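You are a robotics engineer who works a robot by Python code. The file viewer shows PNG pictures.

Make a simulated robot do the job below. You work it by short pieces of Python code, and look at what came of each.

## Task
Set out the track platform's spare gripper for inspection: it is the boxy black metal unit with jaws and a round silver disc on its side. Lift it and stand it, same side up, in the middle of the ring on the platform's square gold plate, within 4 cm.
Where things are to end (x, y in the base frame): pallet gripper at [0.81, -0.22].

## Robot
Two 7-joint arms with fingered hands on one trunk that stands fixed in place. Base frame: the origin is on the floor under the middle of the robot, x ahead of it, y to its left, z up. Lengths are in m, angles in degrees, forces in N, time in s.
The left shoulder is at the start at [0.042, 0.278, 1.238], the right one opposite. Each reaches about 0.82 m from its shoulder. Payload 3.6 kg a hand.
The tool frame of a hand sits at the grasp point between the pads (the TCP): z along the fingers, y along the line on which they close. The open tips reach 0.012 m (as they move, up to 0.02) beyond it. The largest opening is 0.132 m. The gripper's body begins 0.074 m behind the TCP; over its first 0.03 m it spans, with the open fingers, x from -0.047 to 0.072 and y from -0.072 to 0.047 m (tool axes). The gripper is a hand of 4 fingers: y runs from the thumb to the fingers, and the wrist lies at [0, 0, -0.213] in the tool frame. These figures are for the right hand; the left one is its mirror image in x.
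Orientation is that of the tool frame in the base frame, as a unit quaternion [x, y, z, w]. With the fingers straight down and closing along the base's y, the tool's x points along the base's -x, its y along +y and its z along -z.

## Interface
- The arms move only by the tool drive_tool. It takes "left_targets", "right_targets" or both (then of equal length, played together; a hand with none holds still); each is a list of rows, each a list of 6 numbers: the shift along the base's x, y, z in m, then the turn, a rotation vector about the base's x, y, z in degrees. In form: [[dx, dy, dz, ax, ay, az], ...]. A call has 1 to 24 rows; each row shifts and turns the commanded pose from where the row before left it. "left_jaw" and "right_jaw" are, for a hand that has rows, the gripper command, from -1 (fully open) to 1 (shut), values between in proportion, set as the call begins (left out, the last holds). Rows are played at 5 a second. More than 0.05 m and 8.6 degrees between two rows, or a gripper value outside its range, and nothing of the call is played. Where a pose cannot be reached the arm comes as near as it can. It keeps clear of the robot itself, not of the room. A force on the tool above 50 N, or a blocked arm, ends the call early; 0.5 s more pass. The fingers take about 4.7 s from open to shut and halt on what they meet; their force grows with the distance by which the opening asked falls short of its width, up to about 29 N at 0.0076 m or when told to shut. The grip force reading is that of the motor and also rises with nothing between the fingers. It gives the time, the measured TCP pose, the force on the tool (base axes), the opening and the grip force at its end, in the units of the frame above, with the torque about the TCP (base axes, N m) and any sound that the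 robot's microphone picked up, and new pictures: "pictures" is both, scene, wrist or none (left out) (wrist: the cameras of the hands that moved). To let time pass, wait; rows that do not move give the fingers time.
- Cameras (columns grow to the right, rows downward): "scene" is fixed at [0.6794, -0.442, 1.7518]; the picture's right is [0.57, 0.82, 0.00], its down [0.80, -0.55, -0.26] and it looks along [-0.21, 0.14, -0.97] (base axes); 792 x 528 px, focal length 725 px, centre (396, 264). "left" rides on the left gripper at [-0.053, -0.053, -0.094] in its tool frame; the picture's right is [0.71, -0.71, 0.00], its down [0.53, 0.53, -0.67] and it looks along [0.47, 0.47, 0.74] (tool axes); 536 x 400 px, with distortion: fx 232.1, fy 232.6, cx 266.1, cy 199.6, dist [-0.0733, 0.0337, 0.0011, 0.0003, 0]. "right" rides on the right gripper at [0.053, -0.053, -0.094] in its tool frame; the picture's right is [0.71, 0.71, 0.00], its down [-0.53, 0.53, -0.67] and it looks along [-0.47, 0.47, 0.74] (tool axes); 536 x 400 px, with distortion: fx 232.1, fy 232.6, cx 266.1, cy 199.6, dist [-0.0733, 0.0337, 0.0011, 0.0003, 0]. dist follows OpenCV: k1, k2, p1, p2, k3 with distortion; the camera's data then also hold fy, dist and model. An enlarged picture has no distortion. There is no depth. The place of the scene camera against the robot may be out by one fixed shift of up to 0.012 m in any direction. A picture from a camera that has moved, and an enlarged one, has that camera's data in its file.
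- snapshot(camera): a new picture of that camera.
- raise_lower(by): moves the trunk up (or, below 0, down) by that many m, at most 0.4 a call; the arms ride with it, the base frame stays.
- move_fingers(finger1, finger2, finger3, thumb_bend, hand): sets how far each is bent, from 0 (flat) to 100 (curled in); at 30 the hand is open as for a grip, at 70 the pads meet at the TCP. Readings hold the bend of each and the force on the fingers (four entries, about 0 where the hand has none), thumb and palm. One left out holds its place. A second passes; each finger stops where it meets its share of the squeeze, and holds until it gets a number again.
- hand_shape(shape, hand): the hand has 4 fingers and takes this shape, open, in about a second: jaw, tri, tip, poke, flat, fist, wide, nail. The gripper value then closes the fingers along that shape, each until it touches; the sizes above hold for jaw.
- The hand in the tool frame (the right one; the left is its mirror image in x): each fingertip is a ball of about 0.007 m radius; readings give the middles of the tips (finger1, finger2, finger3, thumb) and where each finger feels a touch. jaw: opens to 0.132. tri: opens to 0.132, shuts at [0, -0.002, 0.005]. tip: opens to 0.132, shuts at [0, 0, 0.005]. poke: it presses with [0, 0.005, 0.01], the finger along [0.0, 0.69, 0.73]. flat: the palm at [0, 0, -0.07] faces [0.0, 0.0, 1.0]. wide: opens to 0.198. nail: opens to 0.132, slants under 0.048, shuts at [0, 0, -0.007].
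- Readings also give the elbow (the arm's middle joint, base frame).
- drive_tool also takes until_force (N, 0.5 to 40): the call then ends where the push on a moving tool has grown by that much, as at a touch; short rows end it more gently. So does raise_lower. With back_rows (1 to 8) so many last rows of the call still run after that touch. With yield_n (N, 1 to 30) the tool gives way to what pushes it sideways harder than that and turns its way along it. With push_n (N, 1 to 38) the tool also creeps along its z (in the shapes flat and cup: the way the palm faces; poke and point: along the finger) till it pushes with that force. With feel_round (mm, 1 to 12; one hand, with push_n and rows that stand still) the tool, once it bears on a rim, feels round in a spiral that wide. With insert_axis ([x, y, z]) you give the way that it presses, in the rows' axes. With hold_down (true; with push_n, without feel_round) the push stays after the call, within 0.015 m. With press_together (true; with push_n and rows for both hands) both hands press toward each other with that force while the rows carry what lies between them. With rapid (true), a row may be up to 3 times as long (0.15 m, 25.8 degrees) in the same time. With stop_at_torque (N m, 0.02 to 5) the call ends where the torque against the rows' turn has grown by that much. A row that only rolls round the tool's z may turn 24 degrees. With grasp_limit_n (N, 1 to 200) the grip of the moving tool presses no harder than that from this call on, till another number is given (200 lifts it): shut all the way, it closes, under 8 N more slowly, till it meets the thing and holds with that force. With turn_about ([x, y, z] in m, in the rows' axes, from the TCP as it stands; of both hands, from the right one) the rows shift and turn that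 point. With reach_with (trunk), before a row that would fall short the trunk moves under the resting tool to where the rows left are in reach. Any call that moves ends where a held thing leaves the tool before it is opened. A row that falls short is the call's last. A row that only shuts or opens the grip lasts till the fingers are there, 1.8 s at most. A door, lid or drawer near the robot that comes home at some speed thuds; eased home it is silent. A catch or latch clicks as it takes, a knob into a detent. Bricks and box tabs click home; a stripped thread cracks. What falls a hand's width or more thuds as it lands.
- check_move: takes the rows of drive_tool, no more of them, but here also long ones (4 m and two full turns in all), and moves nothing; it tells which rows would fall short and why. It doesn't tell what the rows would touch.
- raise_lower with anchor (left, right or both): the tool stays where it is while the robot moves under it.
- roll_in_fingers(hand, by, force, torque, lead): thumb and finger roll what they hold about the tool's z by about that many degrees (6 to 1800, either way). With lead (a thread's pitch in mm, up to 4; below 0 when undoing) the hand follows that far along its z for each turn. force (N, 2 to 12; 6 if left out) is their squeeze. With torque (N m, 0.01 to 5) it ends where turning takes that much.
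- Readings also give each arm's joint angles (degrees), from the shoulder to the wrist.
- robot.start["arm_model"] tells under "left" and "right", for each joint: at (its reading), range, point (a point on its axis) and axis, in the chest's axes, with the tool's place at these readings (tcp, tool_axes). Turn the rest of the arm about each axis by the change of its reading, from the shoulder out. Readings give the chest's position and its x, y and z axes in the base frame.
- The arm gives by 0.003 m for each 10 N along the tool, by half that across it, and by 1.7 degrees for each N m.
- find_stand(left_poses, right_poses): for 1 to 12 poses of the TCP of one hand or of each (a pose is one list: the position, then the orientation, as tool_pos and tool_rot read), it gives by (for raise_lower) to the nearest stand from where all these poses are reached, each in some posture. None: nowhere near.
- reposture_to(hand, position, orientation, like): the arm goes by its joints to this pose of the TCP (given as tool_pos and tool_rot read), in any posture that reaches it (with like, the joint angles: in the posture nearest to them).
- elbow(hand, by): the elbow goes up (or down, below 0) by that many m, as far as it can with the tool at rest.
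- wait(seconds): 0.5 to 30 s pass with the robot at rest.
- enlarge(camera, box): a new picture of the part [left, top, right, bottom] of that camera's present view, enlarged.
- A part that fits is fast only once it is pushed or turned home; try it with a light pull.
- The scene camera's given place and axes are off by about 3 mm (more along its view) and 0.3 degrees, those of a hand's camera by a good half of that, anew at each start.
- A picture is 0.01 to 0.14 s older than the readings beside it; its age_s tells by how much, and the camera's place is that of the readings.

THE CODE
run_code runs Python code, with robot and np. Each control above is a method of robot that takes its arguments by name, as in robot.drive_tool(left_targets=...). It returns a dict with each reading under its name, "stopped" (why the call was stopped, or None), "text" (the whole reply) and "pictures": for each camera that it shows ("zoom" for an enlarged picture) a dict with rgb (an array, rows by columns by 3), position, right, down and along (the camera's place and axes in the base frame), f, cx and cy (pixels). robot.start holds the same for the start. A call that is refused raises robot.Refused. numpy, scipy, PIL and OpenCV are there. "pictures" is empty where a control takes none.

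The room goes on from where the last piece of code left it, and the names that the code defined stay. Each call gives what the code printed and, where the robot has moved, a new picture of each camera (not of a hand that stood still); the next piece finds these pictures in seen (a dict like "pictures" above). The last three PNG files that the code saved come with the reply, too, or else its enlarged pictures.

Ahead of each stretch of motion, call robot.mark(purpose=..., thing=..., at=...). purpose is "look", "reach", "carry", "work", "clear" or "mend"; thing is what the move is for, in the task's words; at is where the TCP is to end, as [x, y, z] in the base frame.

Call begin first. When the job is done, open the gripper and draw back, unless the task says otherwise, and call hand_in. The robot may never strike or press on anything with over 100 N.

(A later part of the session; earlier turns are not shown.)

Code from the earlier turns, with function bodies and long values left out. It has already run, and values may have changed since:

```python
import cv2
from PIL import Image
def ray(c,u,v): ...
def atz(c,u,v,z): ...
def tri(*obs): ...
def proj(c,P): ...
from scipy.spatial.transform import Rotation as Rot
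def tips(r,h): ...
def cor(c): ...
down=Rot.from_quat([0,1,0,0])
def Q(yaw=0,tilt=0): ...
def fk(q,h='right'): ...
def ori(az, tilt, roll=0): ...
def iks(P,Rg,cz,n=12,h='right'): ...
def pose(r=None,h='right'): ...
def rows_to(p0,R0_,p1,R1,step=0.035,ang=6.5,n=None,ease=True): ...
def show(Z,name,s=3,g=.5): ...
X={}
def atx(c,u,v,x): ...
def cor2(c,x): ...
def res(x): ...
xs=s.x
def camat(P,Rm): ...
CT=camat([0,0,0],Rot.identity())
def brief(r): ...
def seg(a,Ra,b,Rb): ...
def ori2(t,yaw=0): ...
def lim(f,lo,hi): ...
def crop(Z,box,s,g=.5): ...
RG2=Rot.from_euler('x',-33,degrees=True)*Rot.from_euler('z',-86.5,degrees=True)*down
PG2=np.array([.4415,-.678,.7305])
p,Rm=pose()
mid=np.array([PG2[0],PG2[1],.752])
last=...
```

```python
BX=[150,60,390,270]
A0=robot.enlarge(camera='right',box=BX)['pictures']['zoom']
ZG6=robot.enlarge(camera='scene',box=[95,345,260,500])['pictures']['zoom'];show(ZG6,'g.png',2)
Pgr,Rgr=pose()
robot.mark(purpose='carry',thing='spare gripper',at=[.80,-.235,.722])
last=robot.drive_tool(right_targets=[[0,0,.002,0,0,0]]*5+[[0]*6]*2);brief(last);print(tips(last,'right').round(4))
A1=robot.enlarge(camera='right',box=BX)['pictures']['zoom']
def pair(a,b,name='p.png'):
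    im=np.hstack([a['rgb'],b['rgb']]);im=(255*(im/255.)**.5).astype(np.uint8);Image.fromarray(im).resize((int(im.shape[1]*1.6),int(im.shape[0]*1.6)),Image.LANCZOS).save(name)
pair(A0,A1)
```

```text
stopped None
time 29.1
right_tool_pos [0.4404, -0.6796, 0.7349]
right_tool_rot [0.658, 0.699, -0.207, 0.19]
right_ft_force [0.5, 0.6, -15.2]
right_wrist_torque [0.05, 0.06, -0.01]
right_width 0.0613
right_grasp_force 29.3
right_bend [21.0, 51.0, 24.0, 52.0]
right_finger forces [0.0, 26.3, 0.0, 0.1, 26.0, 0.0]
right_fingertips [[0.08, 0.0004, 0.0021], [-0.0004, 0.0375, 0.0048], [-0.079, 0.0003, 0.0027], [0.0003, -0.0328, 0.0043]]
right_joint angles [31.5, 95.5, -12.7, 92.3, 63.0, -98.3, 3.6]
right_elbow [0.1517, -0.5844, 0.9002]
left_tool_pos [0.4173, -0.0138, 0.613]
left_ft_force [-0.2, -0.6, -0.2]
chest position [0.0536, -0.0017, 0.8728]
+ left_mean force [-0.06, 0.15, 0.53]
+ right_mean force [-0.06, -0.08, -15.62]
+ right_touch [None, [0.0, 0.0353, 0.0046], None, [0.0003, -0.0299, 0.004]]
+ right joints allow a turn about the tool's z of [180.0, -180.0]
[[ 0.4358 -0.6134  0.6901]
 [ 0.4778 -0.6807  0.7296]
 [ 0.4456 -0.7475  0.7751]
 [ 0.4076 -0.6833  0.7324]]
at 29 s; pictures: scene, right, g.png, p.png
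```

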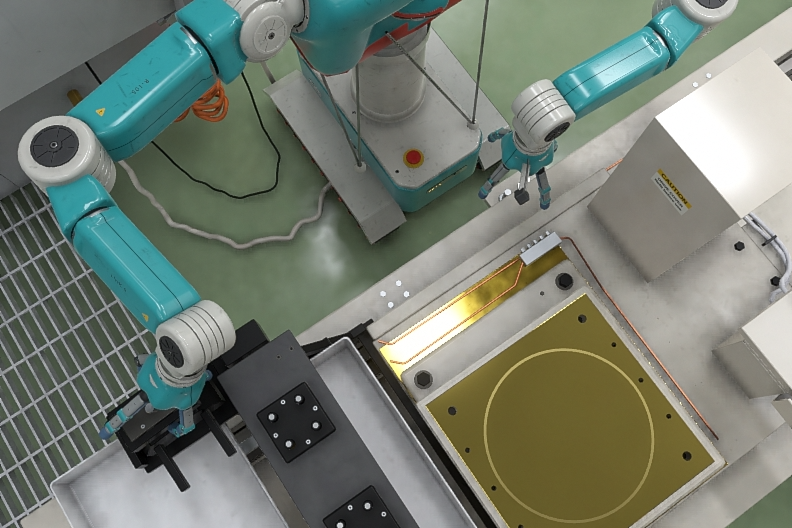

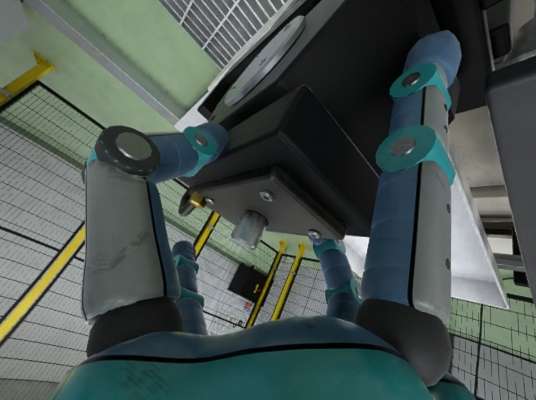

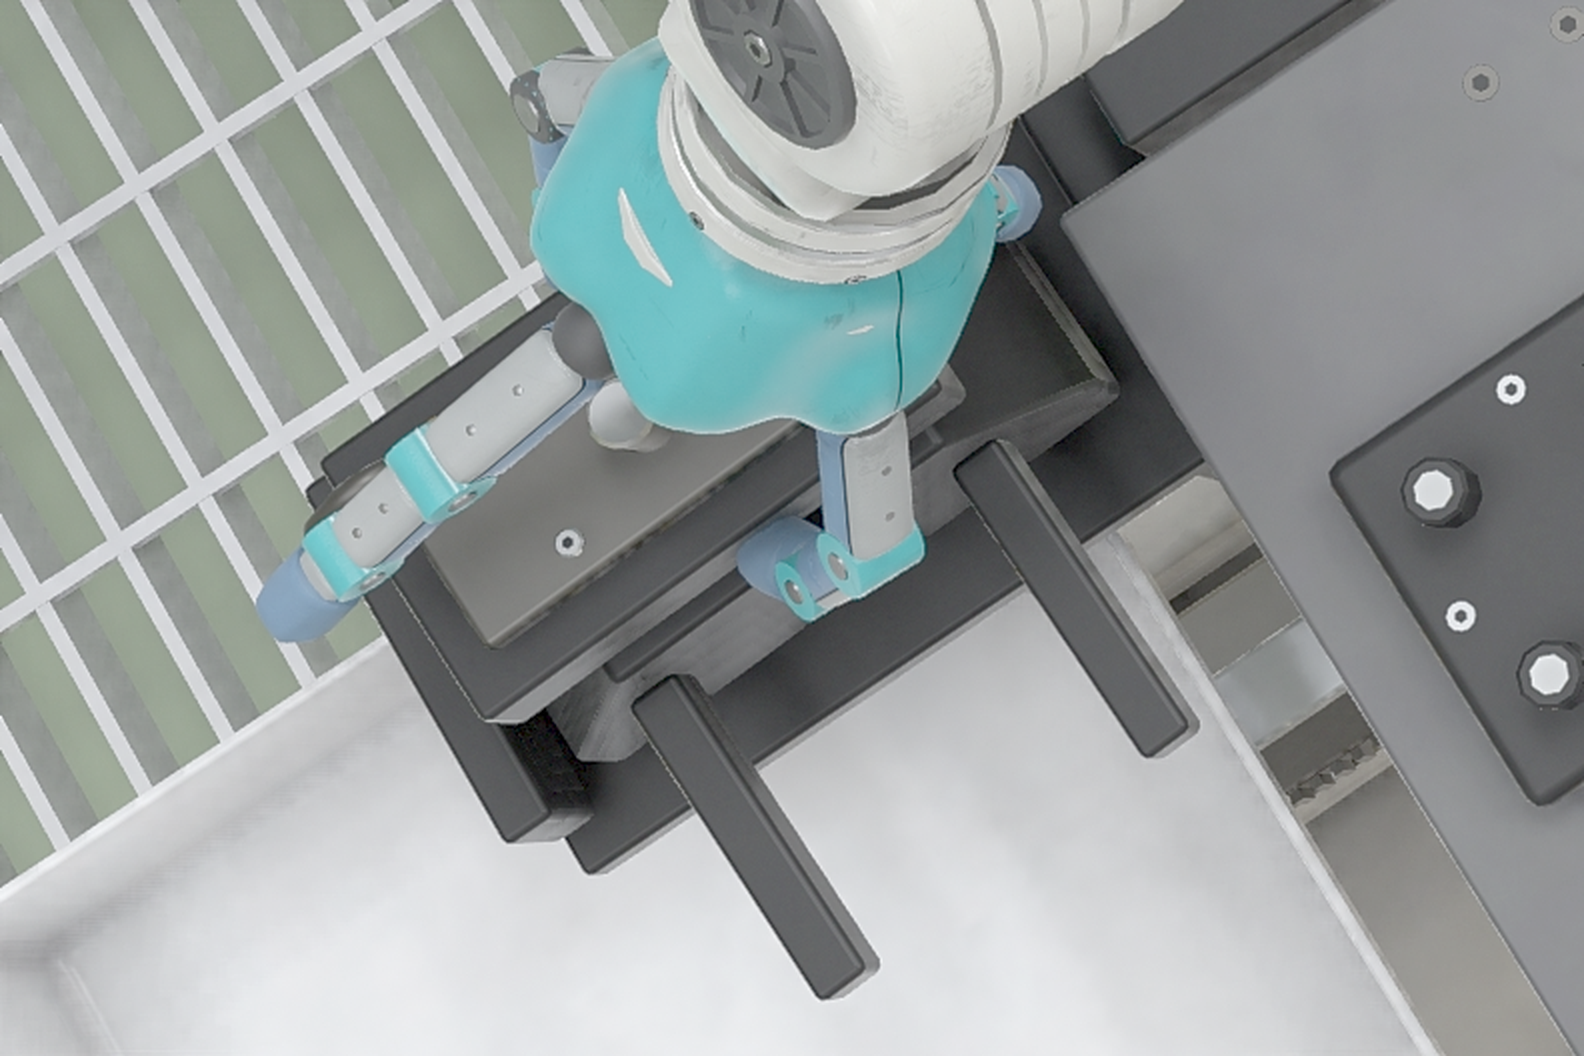

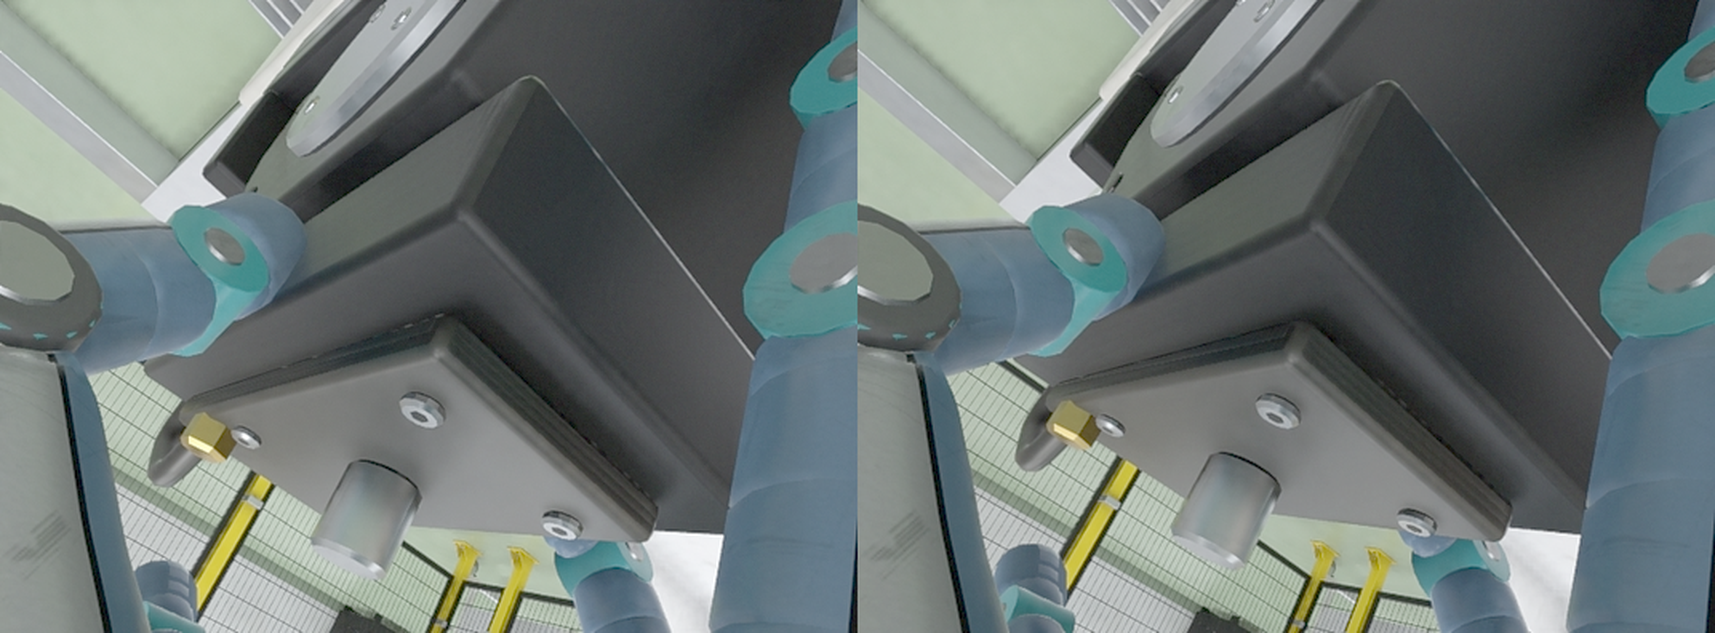

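```python
last=robot.wait(seconds=1.5);brief(last)
A2=robot.enlarge(camera='right',box=BX)['pictures']['zoom'];pair(A1,A2)
def track(a,b,pts):
    ga=cv2.cvtColor(a['rgb'],cv2.COLOR_RGB2GRAY);gb=cv2.cvtColor(b['rgb'],cv2.COLOR_RGB2GRAY)
    q,st,e=cv2.calcOpticalFlowPyrLK(ga,gb,np.float32(pts),None,winSize=(21,21),maxLevel=2);return q
names=['fit','sD','sA','sB']
q0=np.array([(207,438),(246,436),(421,412),(561,527)])/1.6
q1=track(A0,A1,q0);q2=track(A1,A2,q1);print(A0['f'],(q1-q0).round(2),(q2-q1).round(2))
```

```text
stopped None
time 30.6
right_tool_pos [0.4405, -0.6795, 0.7349]
right_tool_rot [0.658, 0.699, -0.207, 0.19]
right_ft_force [-0.1, -0.1, -14.5]
right_wrist_torque [0.02, 0.04, 0.0]
right_width 0.0613
right_grasp_force 29.2
right_bend [21.0, 51.0, 24.0, 52.0]
right_finger forces [0.0, 26.2, 0.1, 0.1, 25.9, 0.1]
right_fingertips [[0.08, 0.0004, 0.0021], [-0.0004, 0.0375, 0.0048], [-0.079, 0.0003, 0.0027], [0.0003, -0.0328, 0.0043]]
right_joint angles [31.5, 95.5, -12.7, 92.3, 63.0, -98.3, 3.6]
right_elbow [0.1517, -0.5844, 0.9002]
left_tool_pos [0.4172, -0.0139, 0.6127]
left_ft_force [0.0, 0.0, 1.0]
chest position [0.0536, -0.0017, 0.8728]
+ left_mean force [0.16, 0.07, 0.06]
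+ right_mean force [0.13, 0.01, -15.36]
+ right_touch [None, [0.0002, 0.0356, 0.0054], None, [0.0005, -0.0301, 0.0033]]
424.3 [[ 4.22 -7.86]
 [ 4.13 -6.96]
 [-1.24  0.75]
 [-2.01 -1.71]] [[ 0.32  0.07]
 [ 0.2  -0.04]
 [ 0.48 -0.34]
 [ 0.49 -0.58]]
at 31 s; pictures: scene, p.png
```

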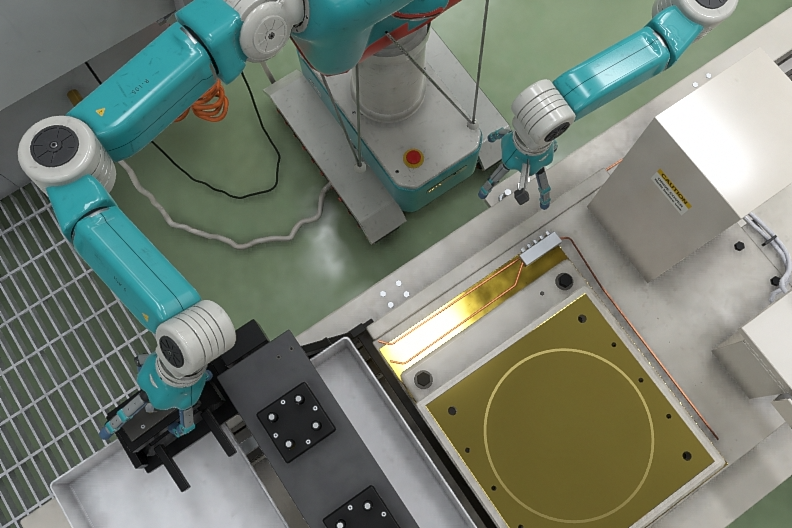

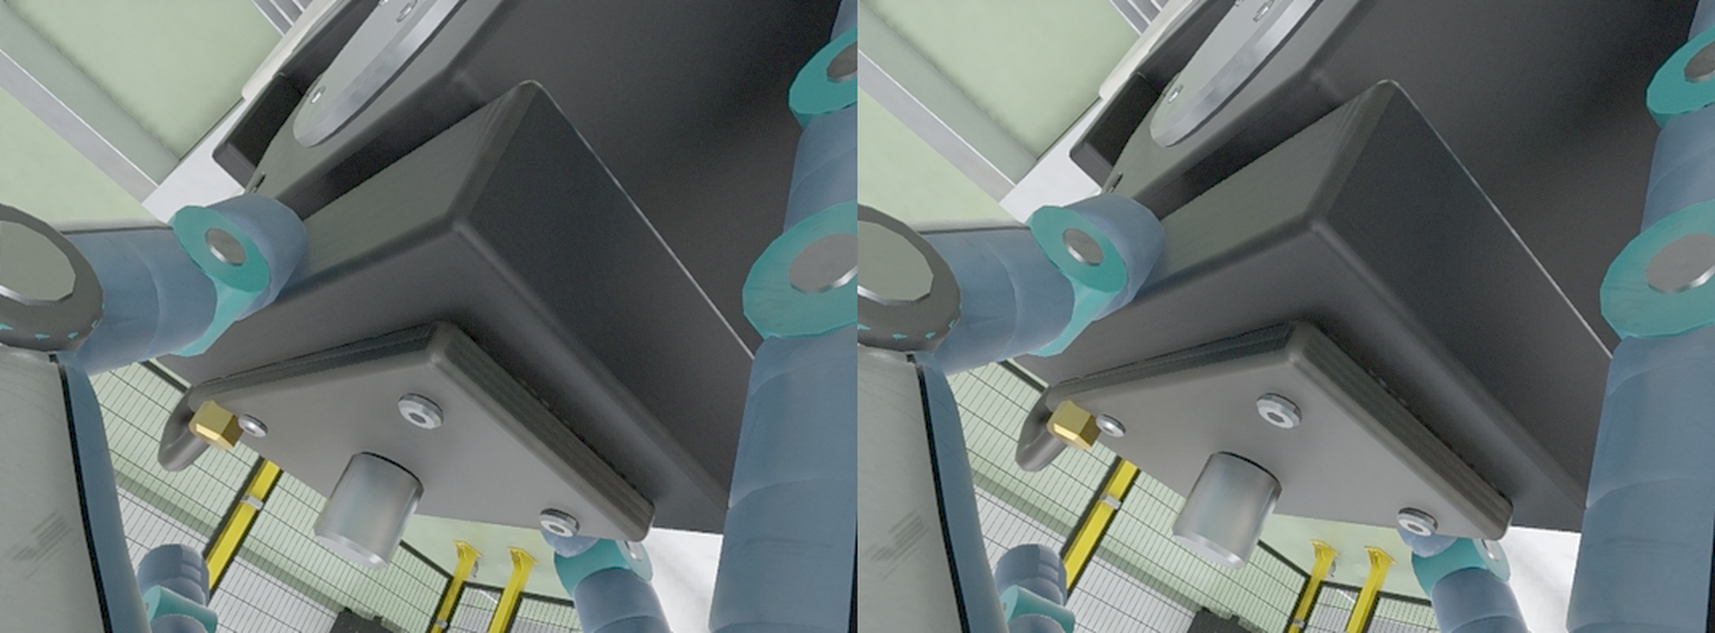

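```python
def mj(s): s=np.clip(s,0,1);return 10*s**3-15*s**4+6*s**5
def cs_(s): s=np.clip(s,0,1);return .5-.5*np.cos(np.pi*s)
p,Rm=pose()
PL=np.array([.4405,-.6795,.853]);PA=np.array([.80,-.239,.748])
lift=[[*(d),0,0,0] for d in np.diff(np.outer(cs_(np.linspace(0,1,10)),PL-p),axis=0).tolist()]
def carry_rows(a):
    s=np.linspace(0,1,25);h=cs_(s);v=cs_((s-.58)/.42)
    W=np.c_[np.outer(h,(PA-a)[:2]),v*(PA-a)[2],0*h,0*h,89*h];return np.diff(W,axis=0).tolist(),W[:,:3]+a
cr,Wp=carry_rows(PL);print(Wp.round(3)[10:])
cr2=(np.array(cr).reshape(12,2,6).sum(1)).tolist()
t=robot.check_move(right_targets=[np.sum(lift,0).tolist()]+cr2+[[0,0,-.035,0,0,0]])['text'];print(t)
if t.startswith('every row'):
    robot.mark(purpose='carry',thing='spare gripper',at=[.80,-.239,.721])
    last=robot.drive_tool(right_targets=lift);brief(last)
    A3=robot.enlarge(camera='right',box=BX)['pictures']['zoom'];pair(A2,A3)
    q3=track(A2,A3,q2);print((q3-q2).round(2))
```

```text
[[ 0.574 -0.516  0.853]
 [ 0.597 -0.488  0.853]
 [ 0.62  -0.459  0.853]
 [ 0.644 -0.431  0.853]
 [ 0.667 -0.402  0.853]
 [ 0.689 -0.375  0.85 ]
 [ 0.71  -0.349  0.842]
 [ 0.73  -0.325  0.831]
 [ 0.747 -0.304  0.816]
 [ 0.763 -0.285  0.8  ]
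 [ 0.776 -0.269  0.784]
 [ 0.786 -0.256  0.769]
 [ 0.794 -0.247  0.758]
 [ 0.798 -0.241  0.751]
 [ 0.8   -0.239  0.748]]
every row is in reach
right fingertips at the last pose, as now bent (base frame): [[0.734, -0.241, 0.673], [0.802, -0.199, 0.712], [0.868, -0.234, 0.758], [0.803, -0.27, 0.716]]
stopped stopped in row 5 (right hand): the held thing left the tool; the commanded pose is now the measured one
time 31.7
right_tool_pos [0.44, -0.6775, 0.7902]
right_tool_rot [0.658, 0.698, -0.207, 0.192]
right_ft_force [-0.7, -0.4, 0.4]
right_wrist_torque [-0.01, -0.03, -0.02]
right_width 0.0697
right_grasp_force 0.0
right_bend [10.0, 67.0, 10.0, 64.0]
right_finger forces [0.1, 0.1, 0.0, 0.0, 0.0, 0.1]
right_fingertips [[0.0907, -0.0007, -0.005], [0.0002, 0.0137, 0.0024], [-0.0919, 0.0001, -0.006], [0.0002, -0.0173, 0.0037]]
right_joint angles [38.0, 97.5, -11.8, 90.5, 64.4, -104.2, -0.5]
right_elbow [0.1578, -0.5837, 0.9169]
left_tool_pos [0.4187, -0.0146, 0.612]
left_ft_force [-0.1, -0.8, -0.5]
chest position [0.053, 0.0001, 0.8731]
+ right joints allow a turn about the tool's z of [180.0, -170.0]
+ stopped in row 5 (right hand) the held thing left the tool; the commanded pose is now the measured one
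[[  31.79   -0.57]
 [  58.66  -57.31]
 [ -48.3  -127.  ]
 [ 241.09 -145.46]]
at 32 s; pictures: scene, right, p.png
```

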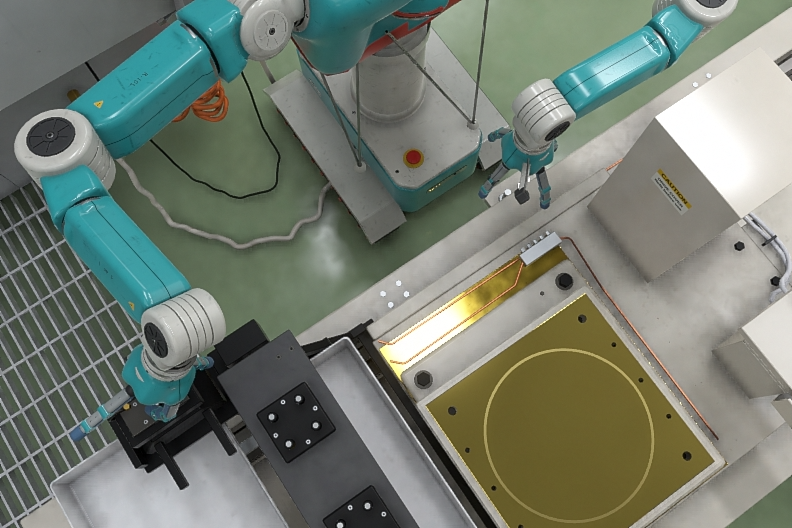

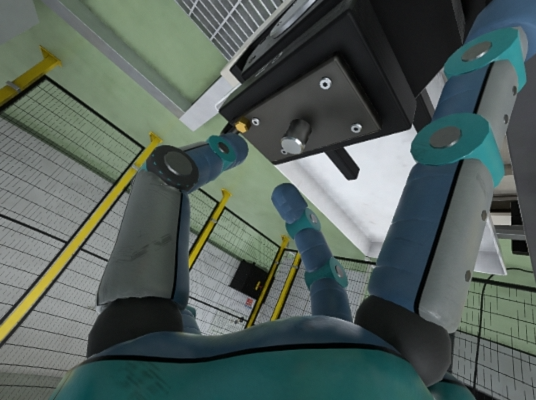

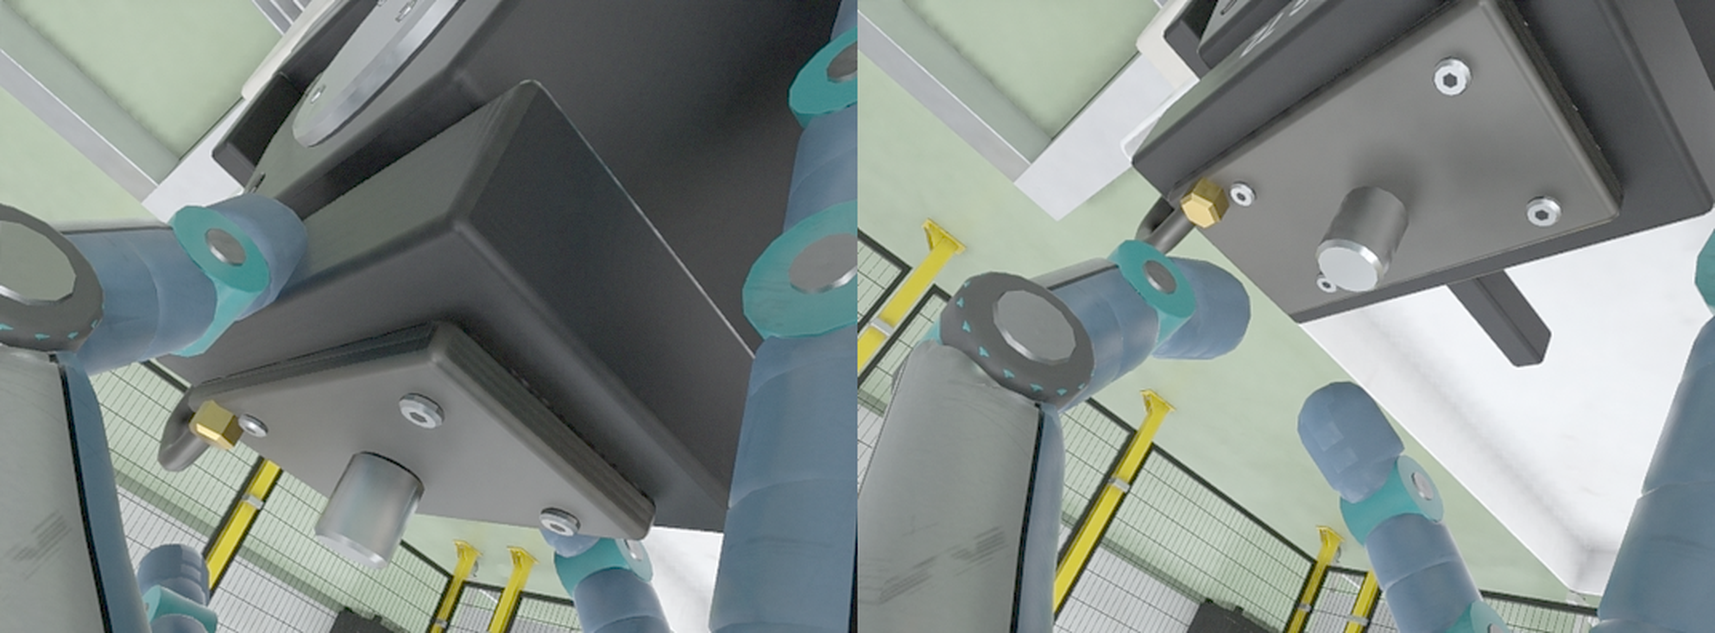

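```python
ZG7=robot.enlarge(camera='scene',box=[95,345,260,500])['pictures']['zoom'];show(ZG7,'g.png',2)
ZW7=robot.enlarge(camera='right',box=[130,0,450,240])['pictures']['zoom'];show(ZW7,'w.png',3)
for n,pp in dict(open=[(112,141),(127,81)],free64=[(176,163),(223,148)],loaded=[(130,146),(202,138)]).items():
    print(n,[atx(CT,u,v,.0085)[1:].tolist() for u,v in pp])
```

```text
open [[-0.0612, -0.0441], [-0.0704, -0.0167]]
free64 [[-0.0457, -0.0371], [-0.0327, -0.0121]]
loaded [[-0.0576, -0.042], [-0.0418, -0.0161]]
at 34 s; pictures: g.png, w.png
```

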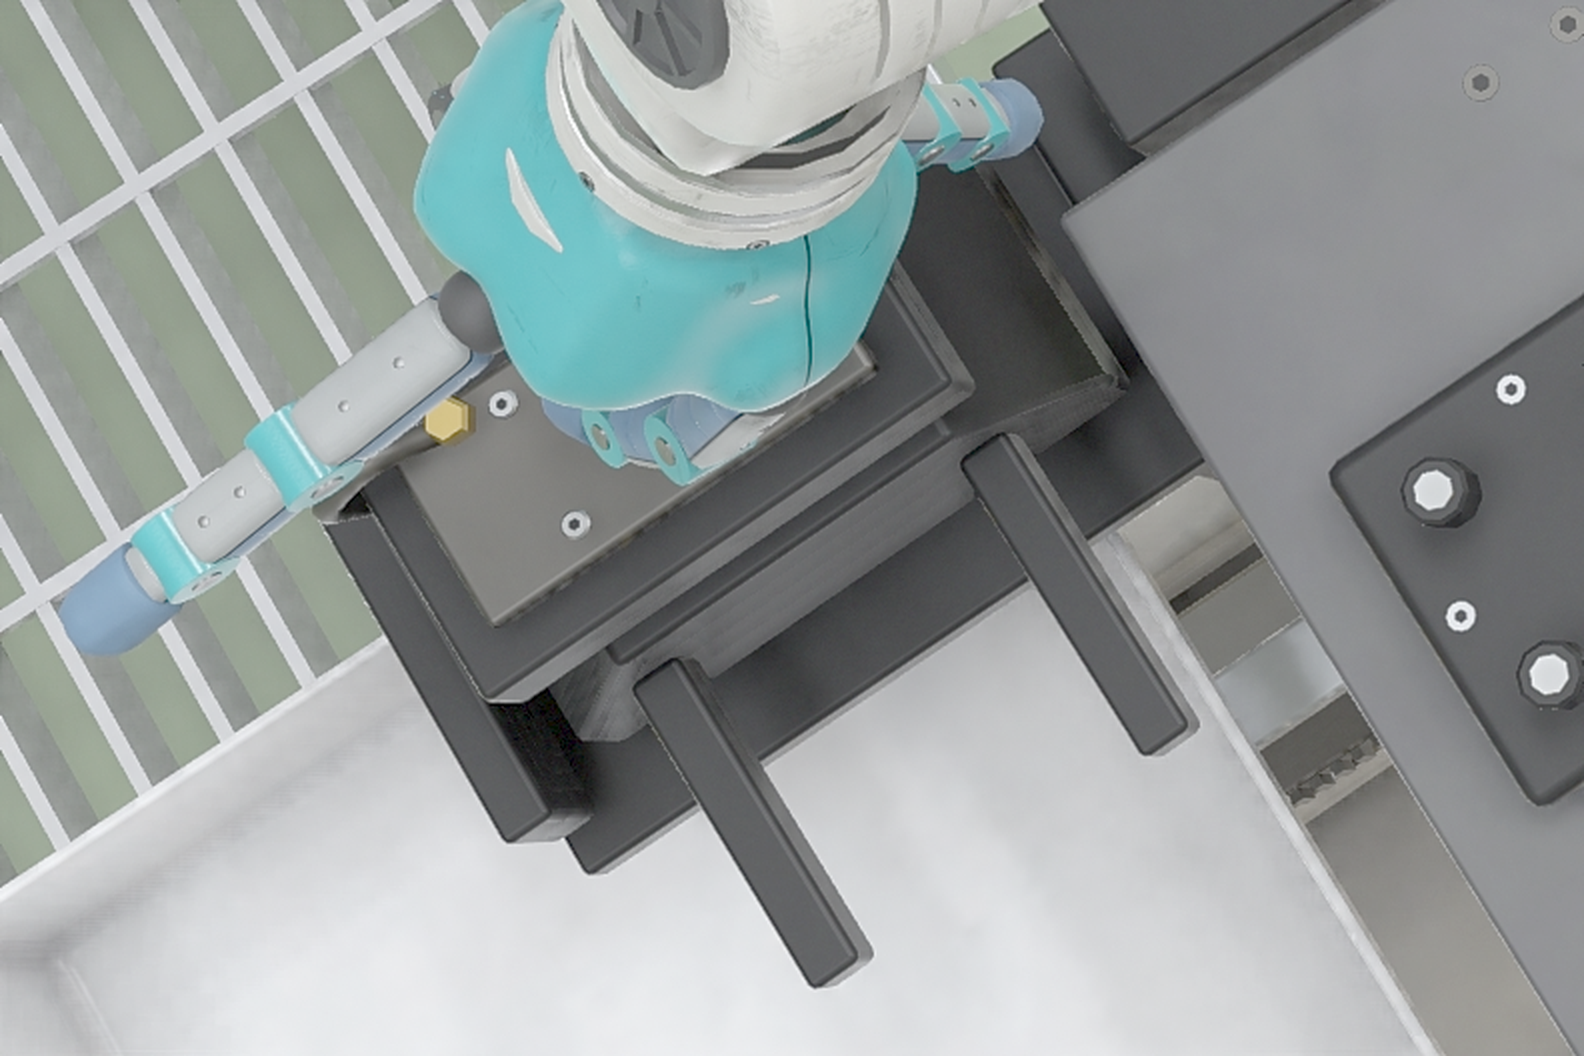

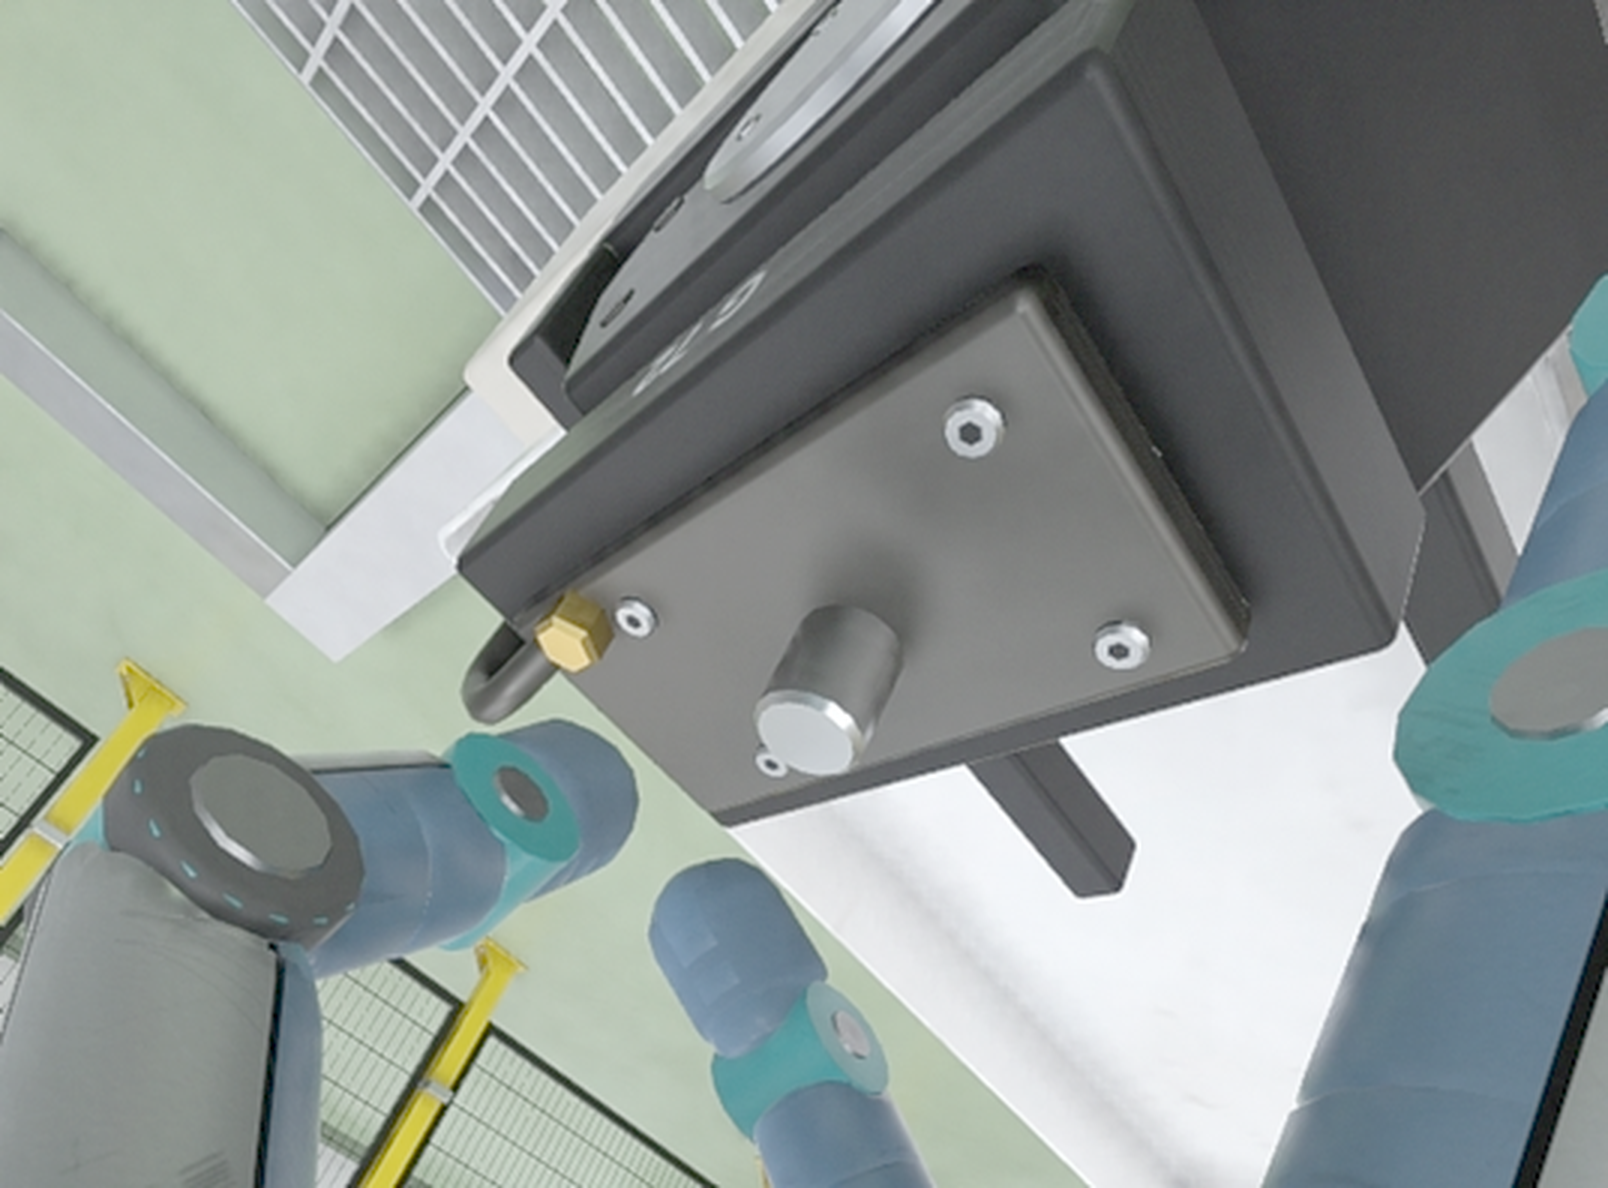

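```python
SG7=cor2(ZG7,xs)
for k,uv in dict(sD=(502,403),sC=(575,524),j1a=(1147,755),j2a=(817,987)).items(): print(k,(atz(SG7,uv[0]/2,uv[1]/2,X[k][2])-X[k]).round(4))
for k,uv in dict(sA=(970,432),sB=(1118,651),sD=(633,620),sC=(770,766),pin=(805,737),A=(1095,62),B=(1388,645),D=(460,568)).items(): print(k,atz(ZW7,uv[0]/3,uv[1]/3,X[k][2]).round(4),(atz(ZW7,uv[0]/3,uv[1]/3,X[k][2])-X[k]).round(4))
RG3=Rot.from_euler('z',-5,degrees=True)*ori2(35)
PG3=np.array([.4475,-.6855,.7045]);P3=np.array([.43,-.6855,.778])
p,Rm=pose();rows=rows_to(p,Rm,P3,RG3,ang=7.5)
t=robot.check_move(right_targets=rows+[seg(P3,RG3,PG3,RG3),[0,0,.125,0,0,0],[.353,.45,-.09,0,0,0],[0,0,-.05,0,0,0]])['text'];print(t)
if t.startswith('every row'):
    robot.mark(purpose='mend',thing='spare gripper',at=PG3.tolist())
    last=robot.move_fingers(hand='right',finger2=25,thumb_bend=12)
    last=robot.drive_tool(right_targets=rows);brief(last)
    print((PG3+RG3.apply(np.array(last['right_fingertips']))).round(4))
    ZW8=robot.enlarge(camera='right',box=[90,0,450,270])['pictures']['zoom'];show(ZW8,'w.png',3)
```

```text
sD [-0.0031  0.0028 -0.    ]
sC [-0.0031  0.0029  0.    ]
j1a [-0.0033  0.0034  0.    ]
j2a [-0.0026  0.0041  0.    ]
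sA [ 0.4253 -0.6474  0.7431] [-0.0048  0.0062  0.    ]
sB [ 0.4553 -0.6468  0.7435] [-0.0041  0.0065  0.    ]
sD [ 0.426  -0.7044  0.7432] [-0.004   0.0049  0.    ]
sC [ 0.4562 -0.704   0.7437] [-0.0031  0.0049  0.    ]
pin [ 0.4438 -0.679   0.7569] [-0.0034  0.0047  0.    ]
A [ 0.4078 -0.6281  0.732 ] [-0.0053  0.0066  0.    ]
B [ 0.4724 -0.6268  0.7336] [-0.004   0.0078  0.    ]
D [ 0.4093 -0.7387  0.7334] [-0.0036  0.0044  0.    ]
every row is in reach
right fingertips at the last pose, as now bent (base frame): [[0.719, -0.228, 0.642], [0.805, -0.233, 0.685], [0.874, -0.242, 0.753], [0.802, -0.252, 0.686]]
stopped None
time 37.7
right_tool_pos [0.4296, -0.6859, 0.7784]
right_tool_rot [0.041, 0.953, -0.013, 0.3]
right_ft_force [0.1, 0.1, 0.7]
right_wrist_torque [0.0, 0.03, 0.0]
right_width 0.1167
right_grasp_force 0.1
right_bend [6.0, 25.0, 5.0, 6.0]
right_finger forces [0.1, 0.1, 0.0, 0.0, 0.0, 0.0]
right_fingertips [[0.095, 0.0003, -0.0078], [-0.0002, 0.0783, 0.0035], [-0.0961, -0.0007, -0.0098], [0.0002, -0.0915, -0.0066]]
right_joint angles [64.9, 128.0, -74.0, 92.3, 133.0, -40.8, -112.6]
right_elbow [0.0553, -0.5572, 1.0179]
left_tool_pos [0.4189, -0.0146, 0.6123]
left_ft_force [0.0, -0.6, -0.7]
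chest position [0.0531, -0.0001, 0.8729]
+ right joints allow a turn about the tool's z of [300.0, -60.0]
[[ 0.3655 -0.678   0.6564]
 [ 0.4565 -0.6077  0.7017]
 [ 0.5203 -0.6926  0.7676]
 [ 0.4356 -0.7763  0.7098]]
at 38 s; pictures: scene, right, w.png
```

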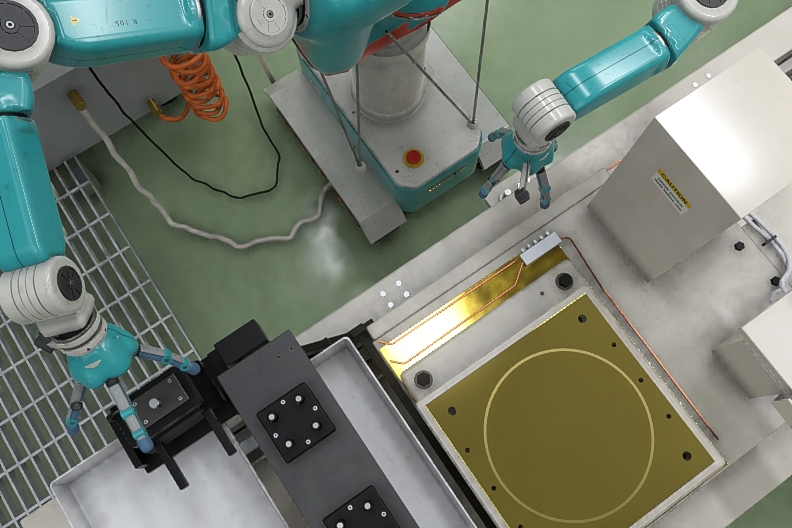

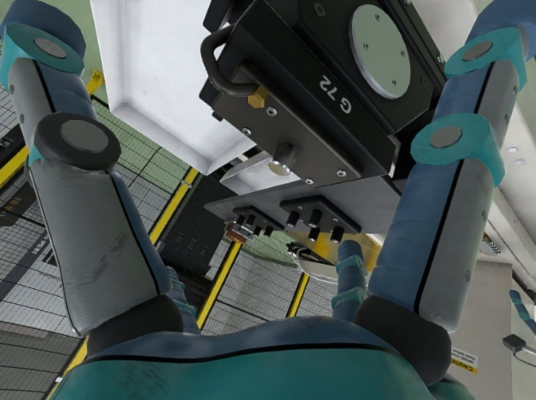

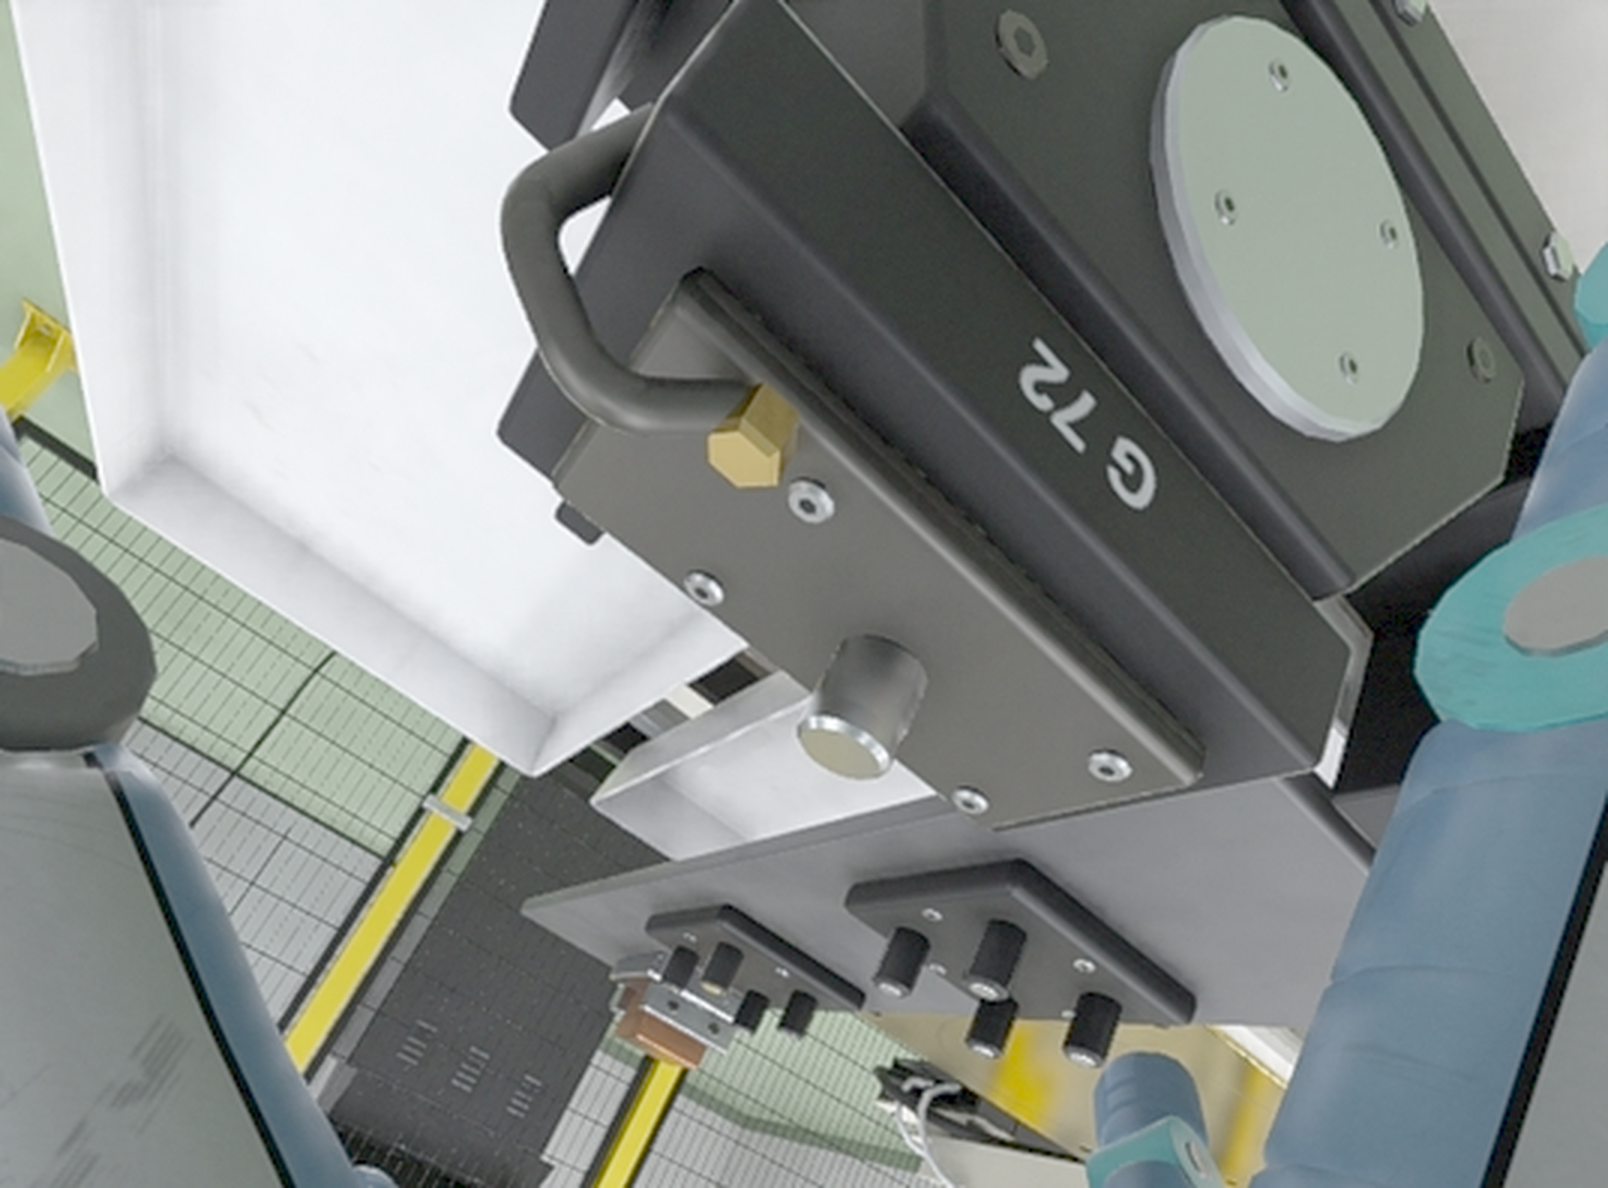

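```python
w7=dict(sA=(970,432),sB=(1118,651),sD=(633,620),sC=(770,766),pin=(805,737),A=(1095,62),D=(460,568),C=(728,826))
w8=dict(sA=(1106,769),sB=(967,803),sD=(808,503),sC=(701,590),pin=(843,750),A=(1312,768),D=(660,105),C=(499,433))
Y={}
for k in w7:
    Y[k],e=tri((ZW7,w7[k][0]/3,w7[k][1]/3),(ZW8,w8[k][0]/3,w8[k][1]/3));print(k,Y[k],e)
for x in (.408,.41): print('cap low',atx(ZW8,1352/3,645/3,x),atx(ZW8,780/3,0,x))
for x in (.402,.404): print('body top',atx(ZW8,930/3,92/3,x),atx(ZW8,1350/3,588/3,x),'knee',atx(ZW8,1503/3,480/3,x),'bottom',atx(ZW8,1523/3,380/3,x))
for z in (.70,.73,.76): print('orange',atz(ZW8,700/3,1066/3,z),atz(ZW8,730/3,1040/3,z),atz(ZW8,615/3,975/3,z),'beam end',atz(ZW8,523/3,910/3,z))
```

```text
sA [ 0.4257 -0.6478  0.7431] [0.0005, 0.0005]
sB [ 0.4562 -0.6475  0.743 ] [0.0005, 0.0005]
sD [ 0.4267 -0.7056  0.7427] [0.0005, 0.0005]
sC [ 0.4572 -0.7053  0.743 ] [0.0003, 0.0003]
pin [ 0.4439 -0.6789  0.7573] [0.0003, 0.0003]
A [ 0.408  -0.6279  0.7332] [0.0005, 0.0005]
D [ 0.4105 -0.7422  0.7318] [0.0009, 0.0009]
C [ 0.4762 -0.7407  0.7317] [0.0005, 0.0005]
cap low [ 0.408  -0.6274  0.7103] [ 0.408  -0.7393  0.7131]
cap low [ 0.41   -0.6248  0.7074] [ 0.41   -0.7395  0.7103]
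body top [ 0.402  -0.7225  0.7131] [ 0.402  -0.639   0.7115] knee [ 0.402  -0.6098  0.6622] bottom [ 0.402  -0.6106  0.6381]
body top [ 0.404  -0.7222  0.7101] [ 0.404  -0.6364  0.7084] knee [ 0.404  -0.6065  0.6578] bottom [ 0.404  -0.6072  0.633 ]
orange [ 1.13680218 -0.35076096  0.7       ] [ 0.96403935 -0.41972927  0.7       ] [ 0.97140311 -0.51687976  0.7       ] beam end [ 0.94020389 -0.60057669  0.7       ]
orange [ 0.94222334 -0.44262579  0.73      ] [ 0.81109011 -0.49497523  0.73      ] [ 0.81667947 -0.56871596  0.73      ] beam end [ 0.79299813 -0.63224495  0.73      ]
orange [ 0.7476445  -0.53449062  0.76      ] [ 0.65814087 -0.57022119  0.76      ] [ 0.66195583 -0.62055216  0.76      ] beam end [ 0.64579238 -0.66391322  0.76      ]
at 38 s; pictures: none, as the robot has not moved
```

```python
PG3=np.array([.448,-.6848,.7035]);mid=np.array([.446,-.6848,.745])
robot.mark(purpose='mend',thing='spare gripper',at=PG3.tolist())
p,Rm=pose()
last=robot.drive_tool(right_targets=rows_to(p,Rm,mid,RG3,n=3)+rows_to(mid,RG3,PG3,RG3,n=5,ease=False),until_force=6);brief(last);print(tips(last,'right').round(4))
ZW9=robot.enlarge(camera='right',box=[90,50,450,320])['pictures']['zoom'];show(ZW9,'w.png',2)
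```

```text
stopped stopped in row 8 (right hand): the force on the tool changed by as much as was asked; the commanded pose now lies on the row's line, as far along as the tool got
time 41.8
right_tool_pos [0.4474, -0.6857, 0.7053]
right_tool_rot [0.047, 0.952, -0.018, 0.301]
right_ft_force [-2.7, -1.7, 1.4]
right_wrist_torque [0.05, -0.05, -0.12]
right_width 0.1169
right_grasp_force 2.0
right_bend [6.0, 25.0, 5.0, 11.0]
right_finger forces [0.0, 0.0, 0.0, 0.0, 3.2, 0.0]
right_fingertips [[0.095, 0.0003, -0.0078], [0.0008, 0.0777, 0.002], [-0.0961, -0.0007, -0.0098], [0.0002, -0.0915, -0.0066]]
right_joint angles [61.9, 121.4, -79.4, 92.6, 131.4, -29.6, -112.0]
right_elbow [0.0814, -0.5645, 0.9956]
left_tool_pos [0.4187, -0.0147, 0.6125]
left_ft_force [1.1, -1.1, -0.4]
chest position [0.0529, -0.0001, 0.8729]
+ right_touch [None, None, None, [-0.0037, -0.062, -0.0387]]
+ right joints allow a turn about the tool's z of [300.0, -60.0]
+ stopped in row 8 (right hand) the force on the tool changed by as much as was asked; the commanded pose now lies on the row's line, as far along as the tool got
[[ 0.3656 -0.6774  0.657 ]
 [ 0.4557 -0.6085  0.7027]
 [ 0.52   -0.6933  0.7686]
 [ 0.4343 -0.7763  0.7111]]
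at 42 s; pictures: scene, right, w.png
```

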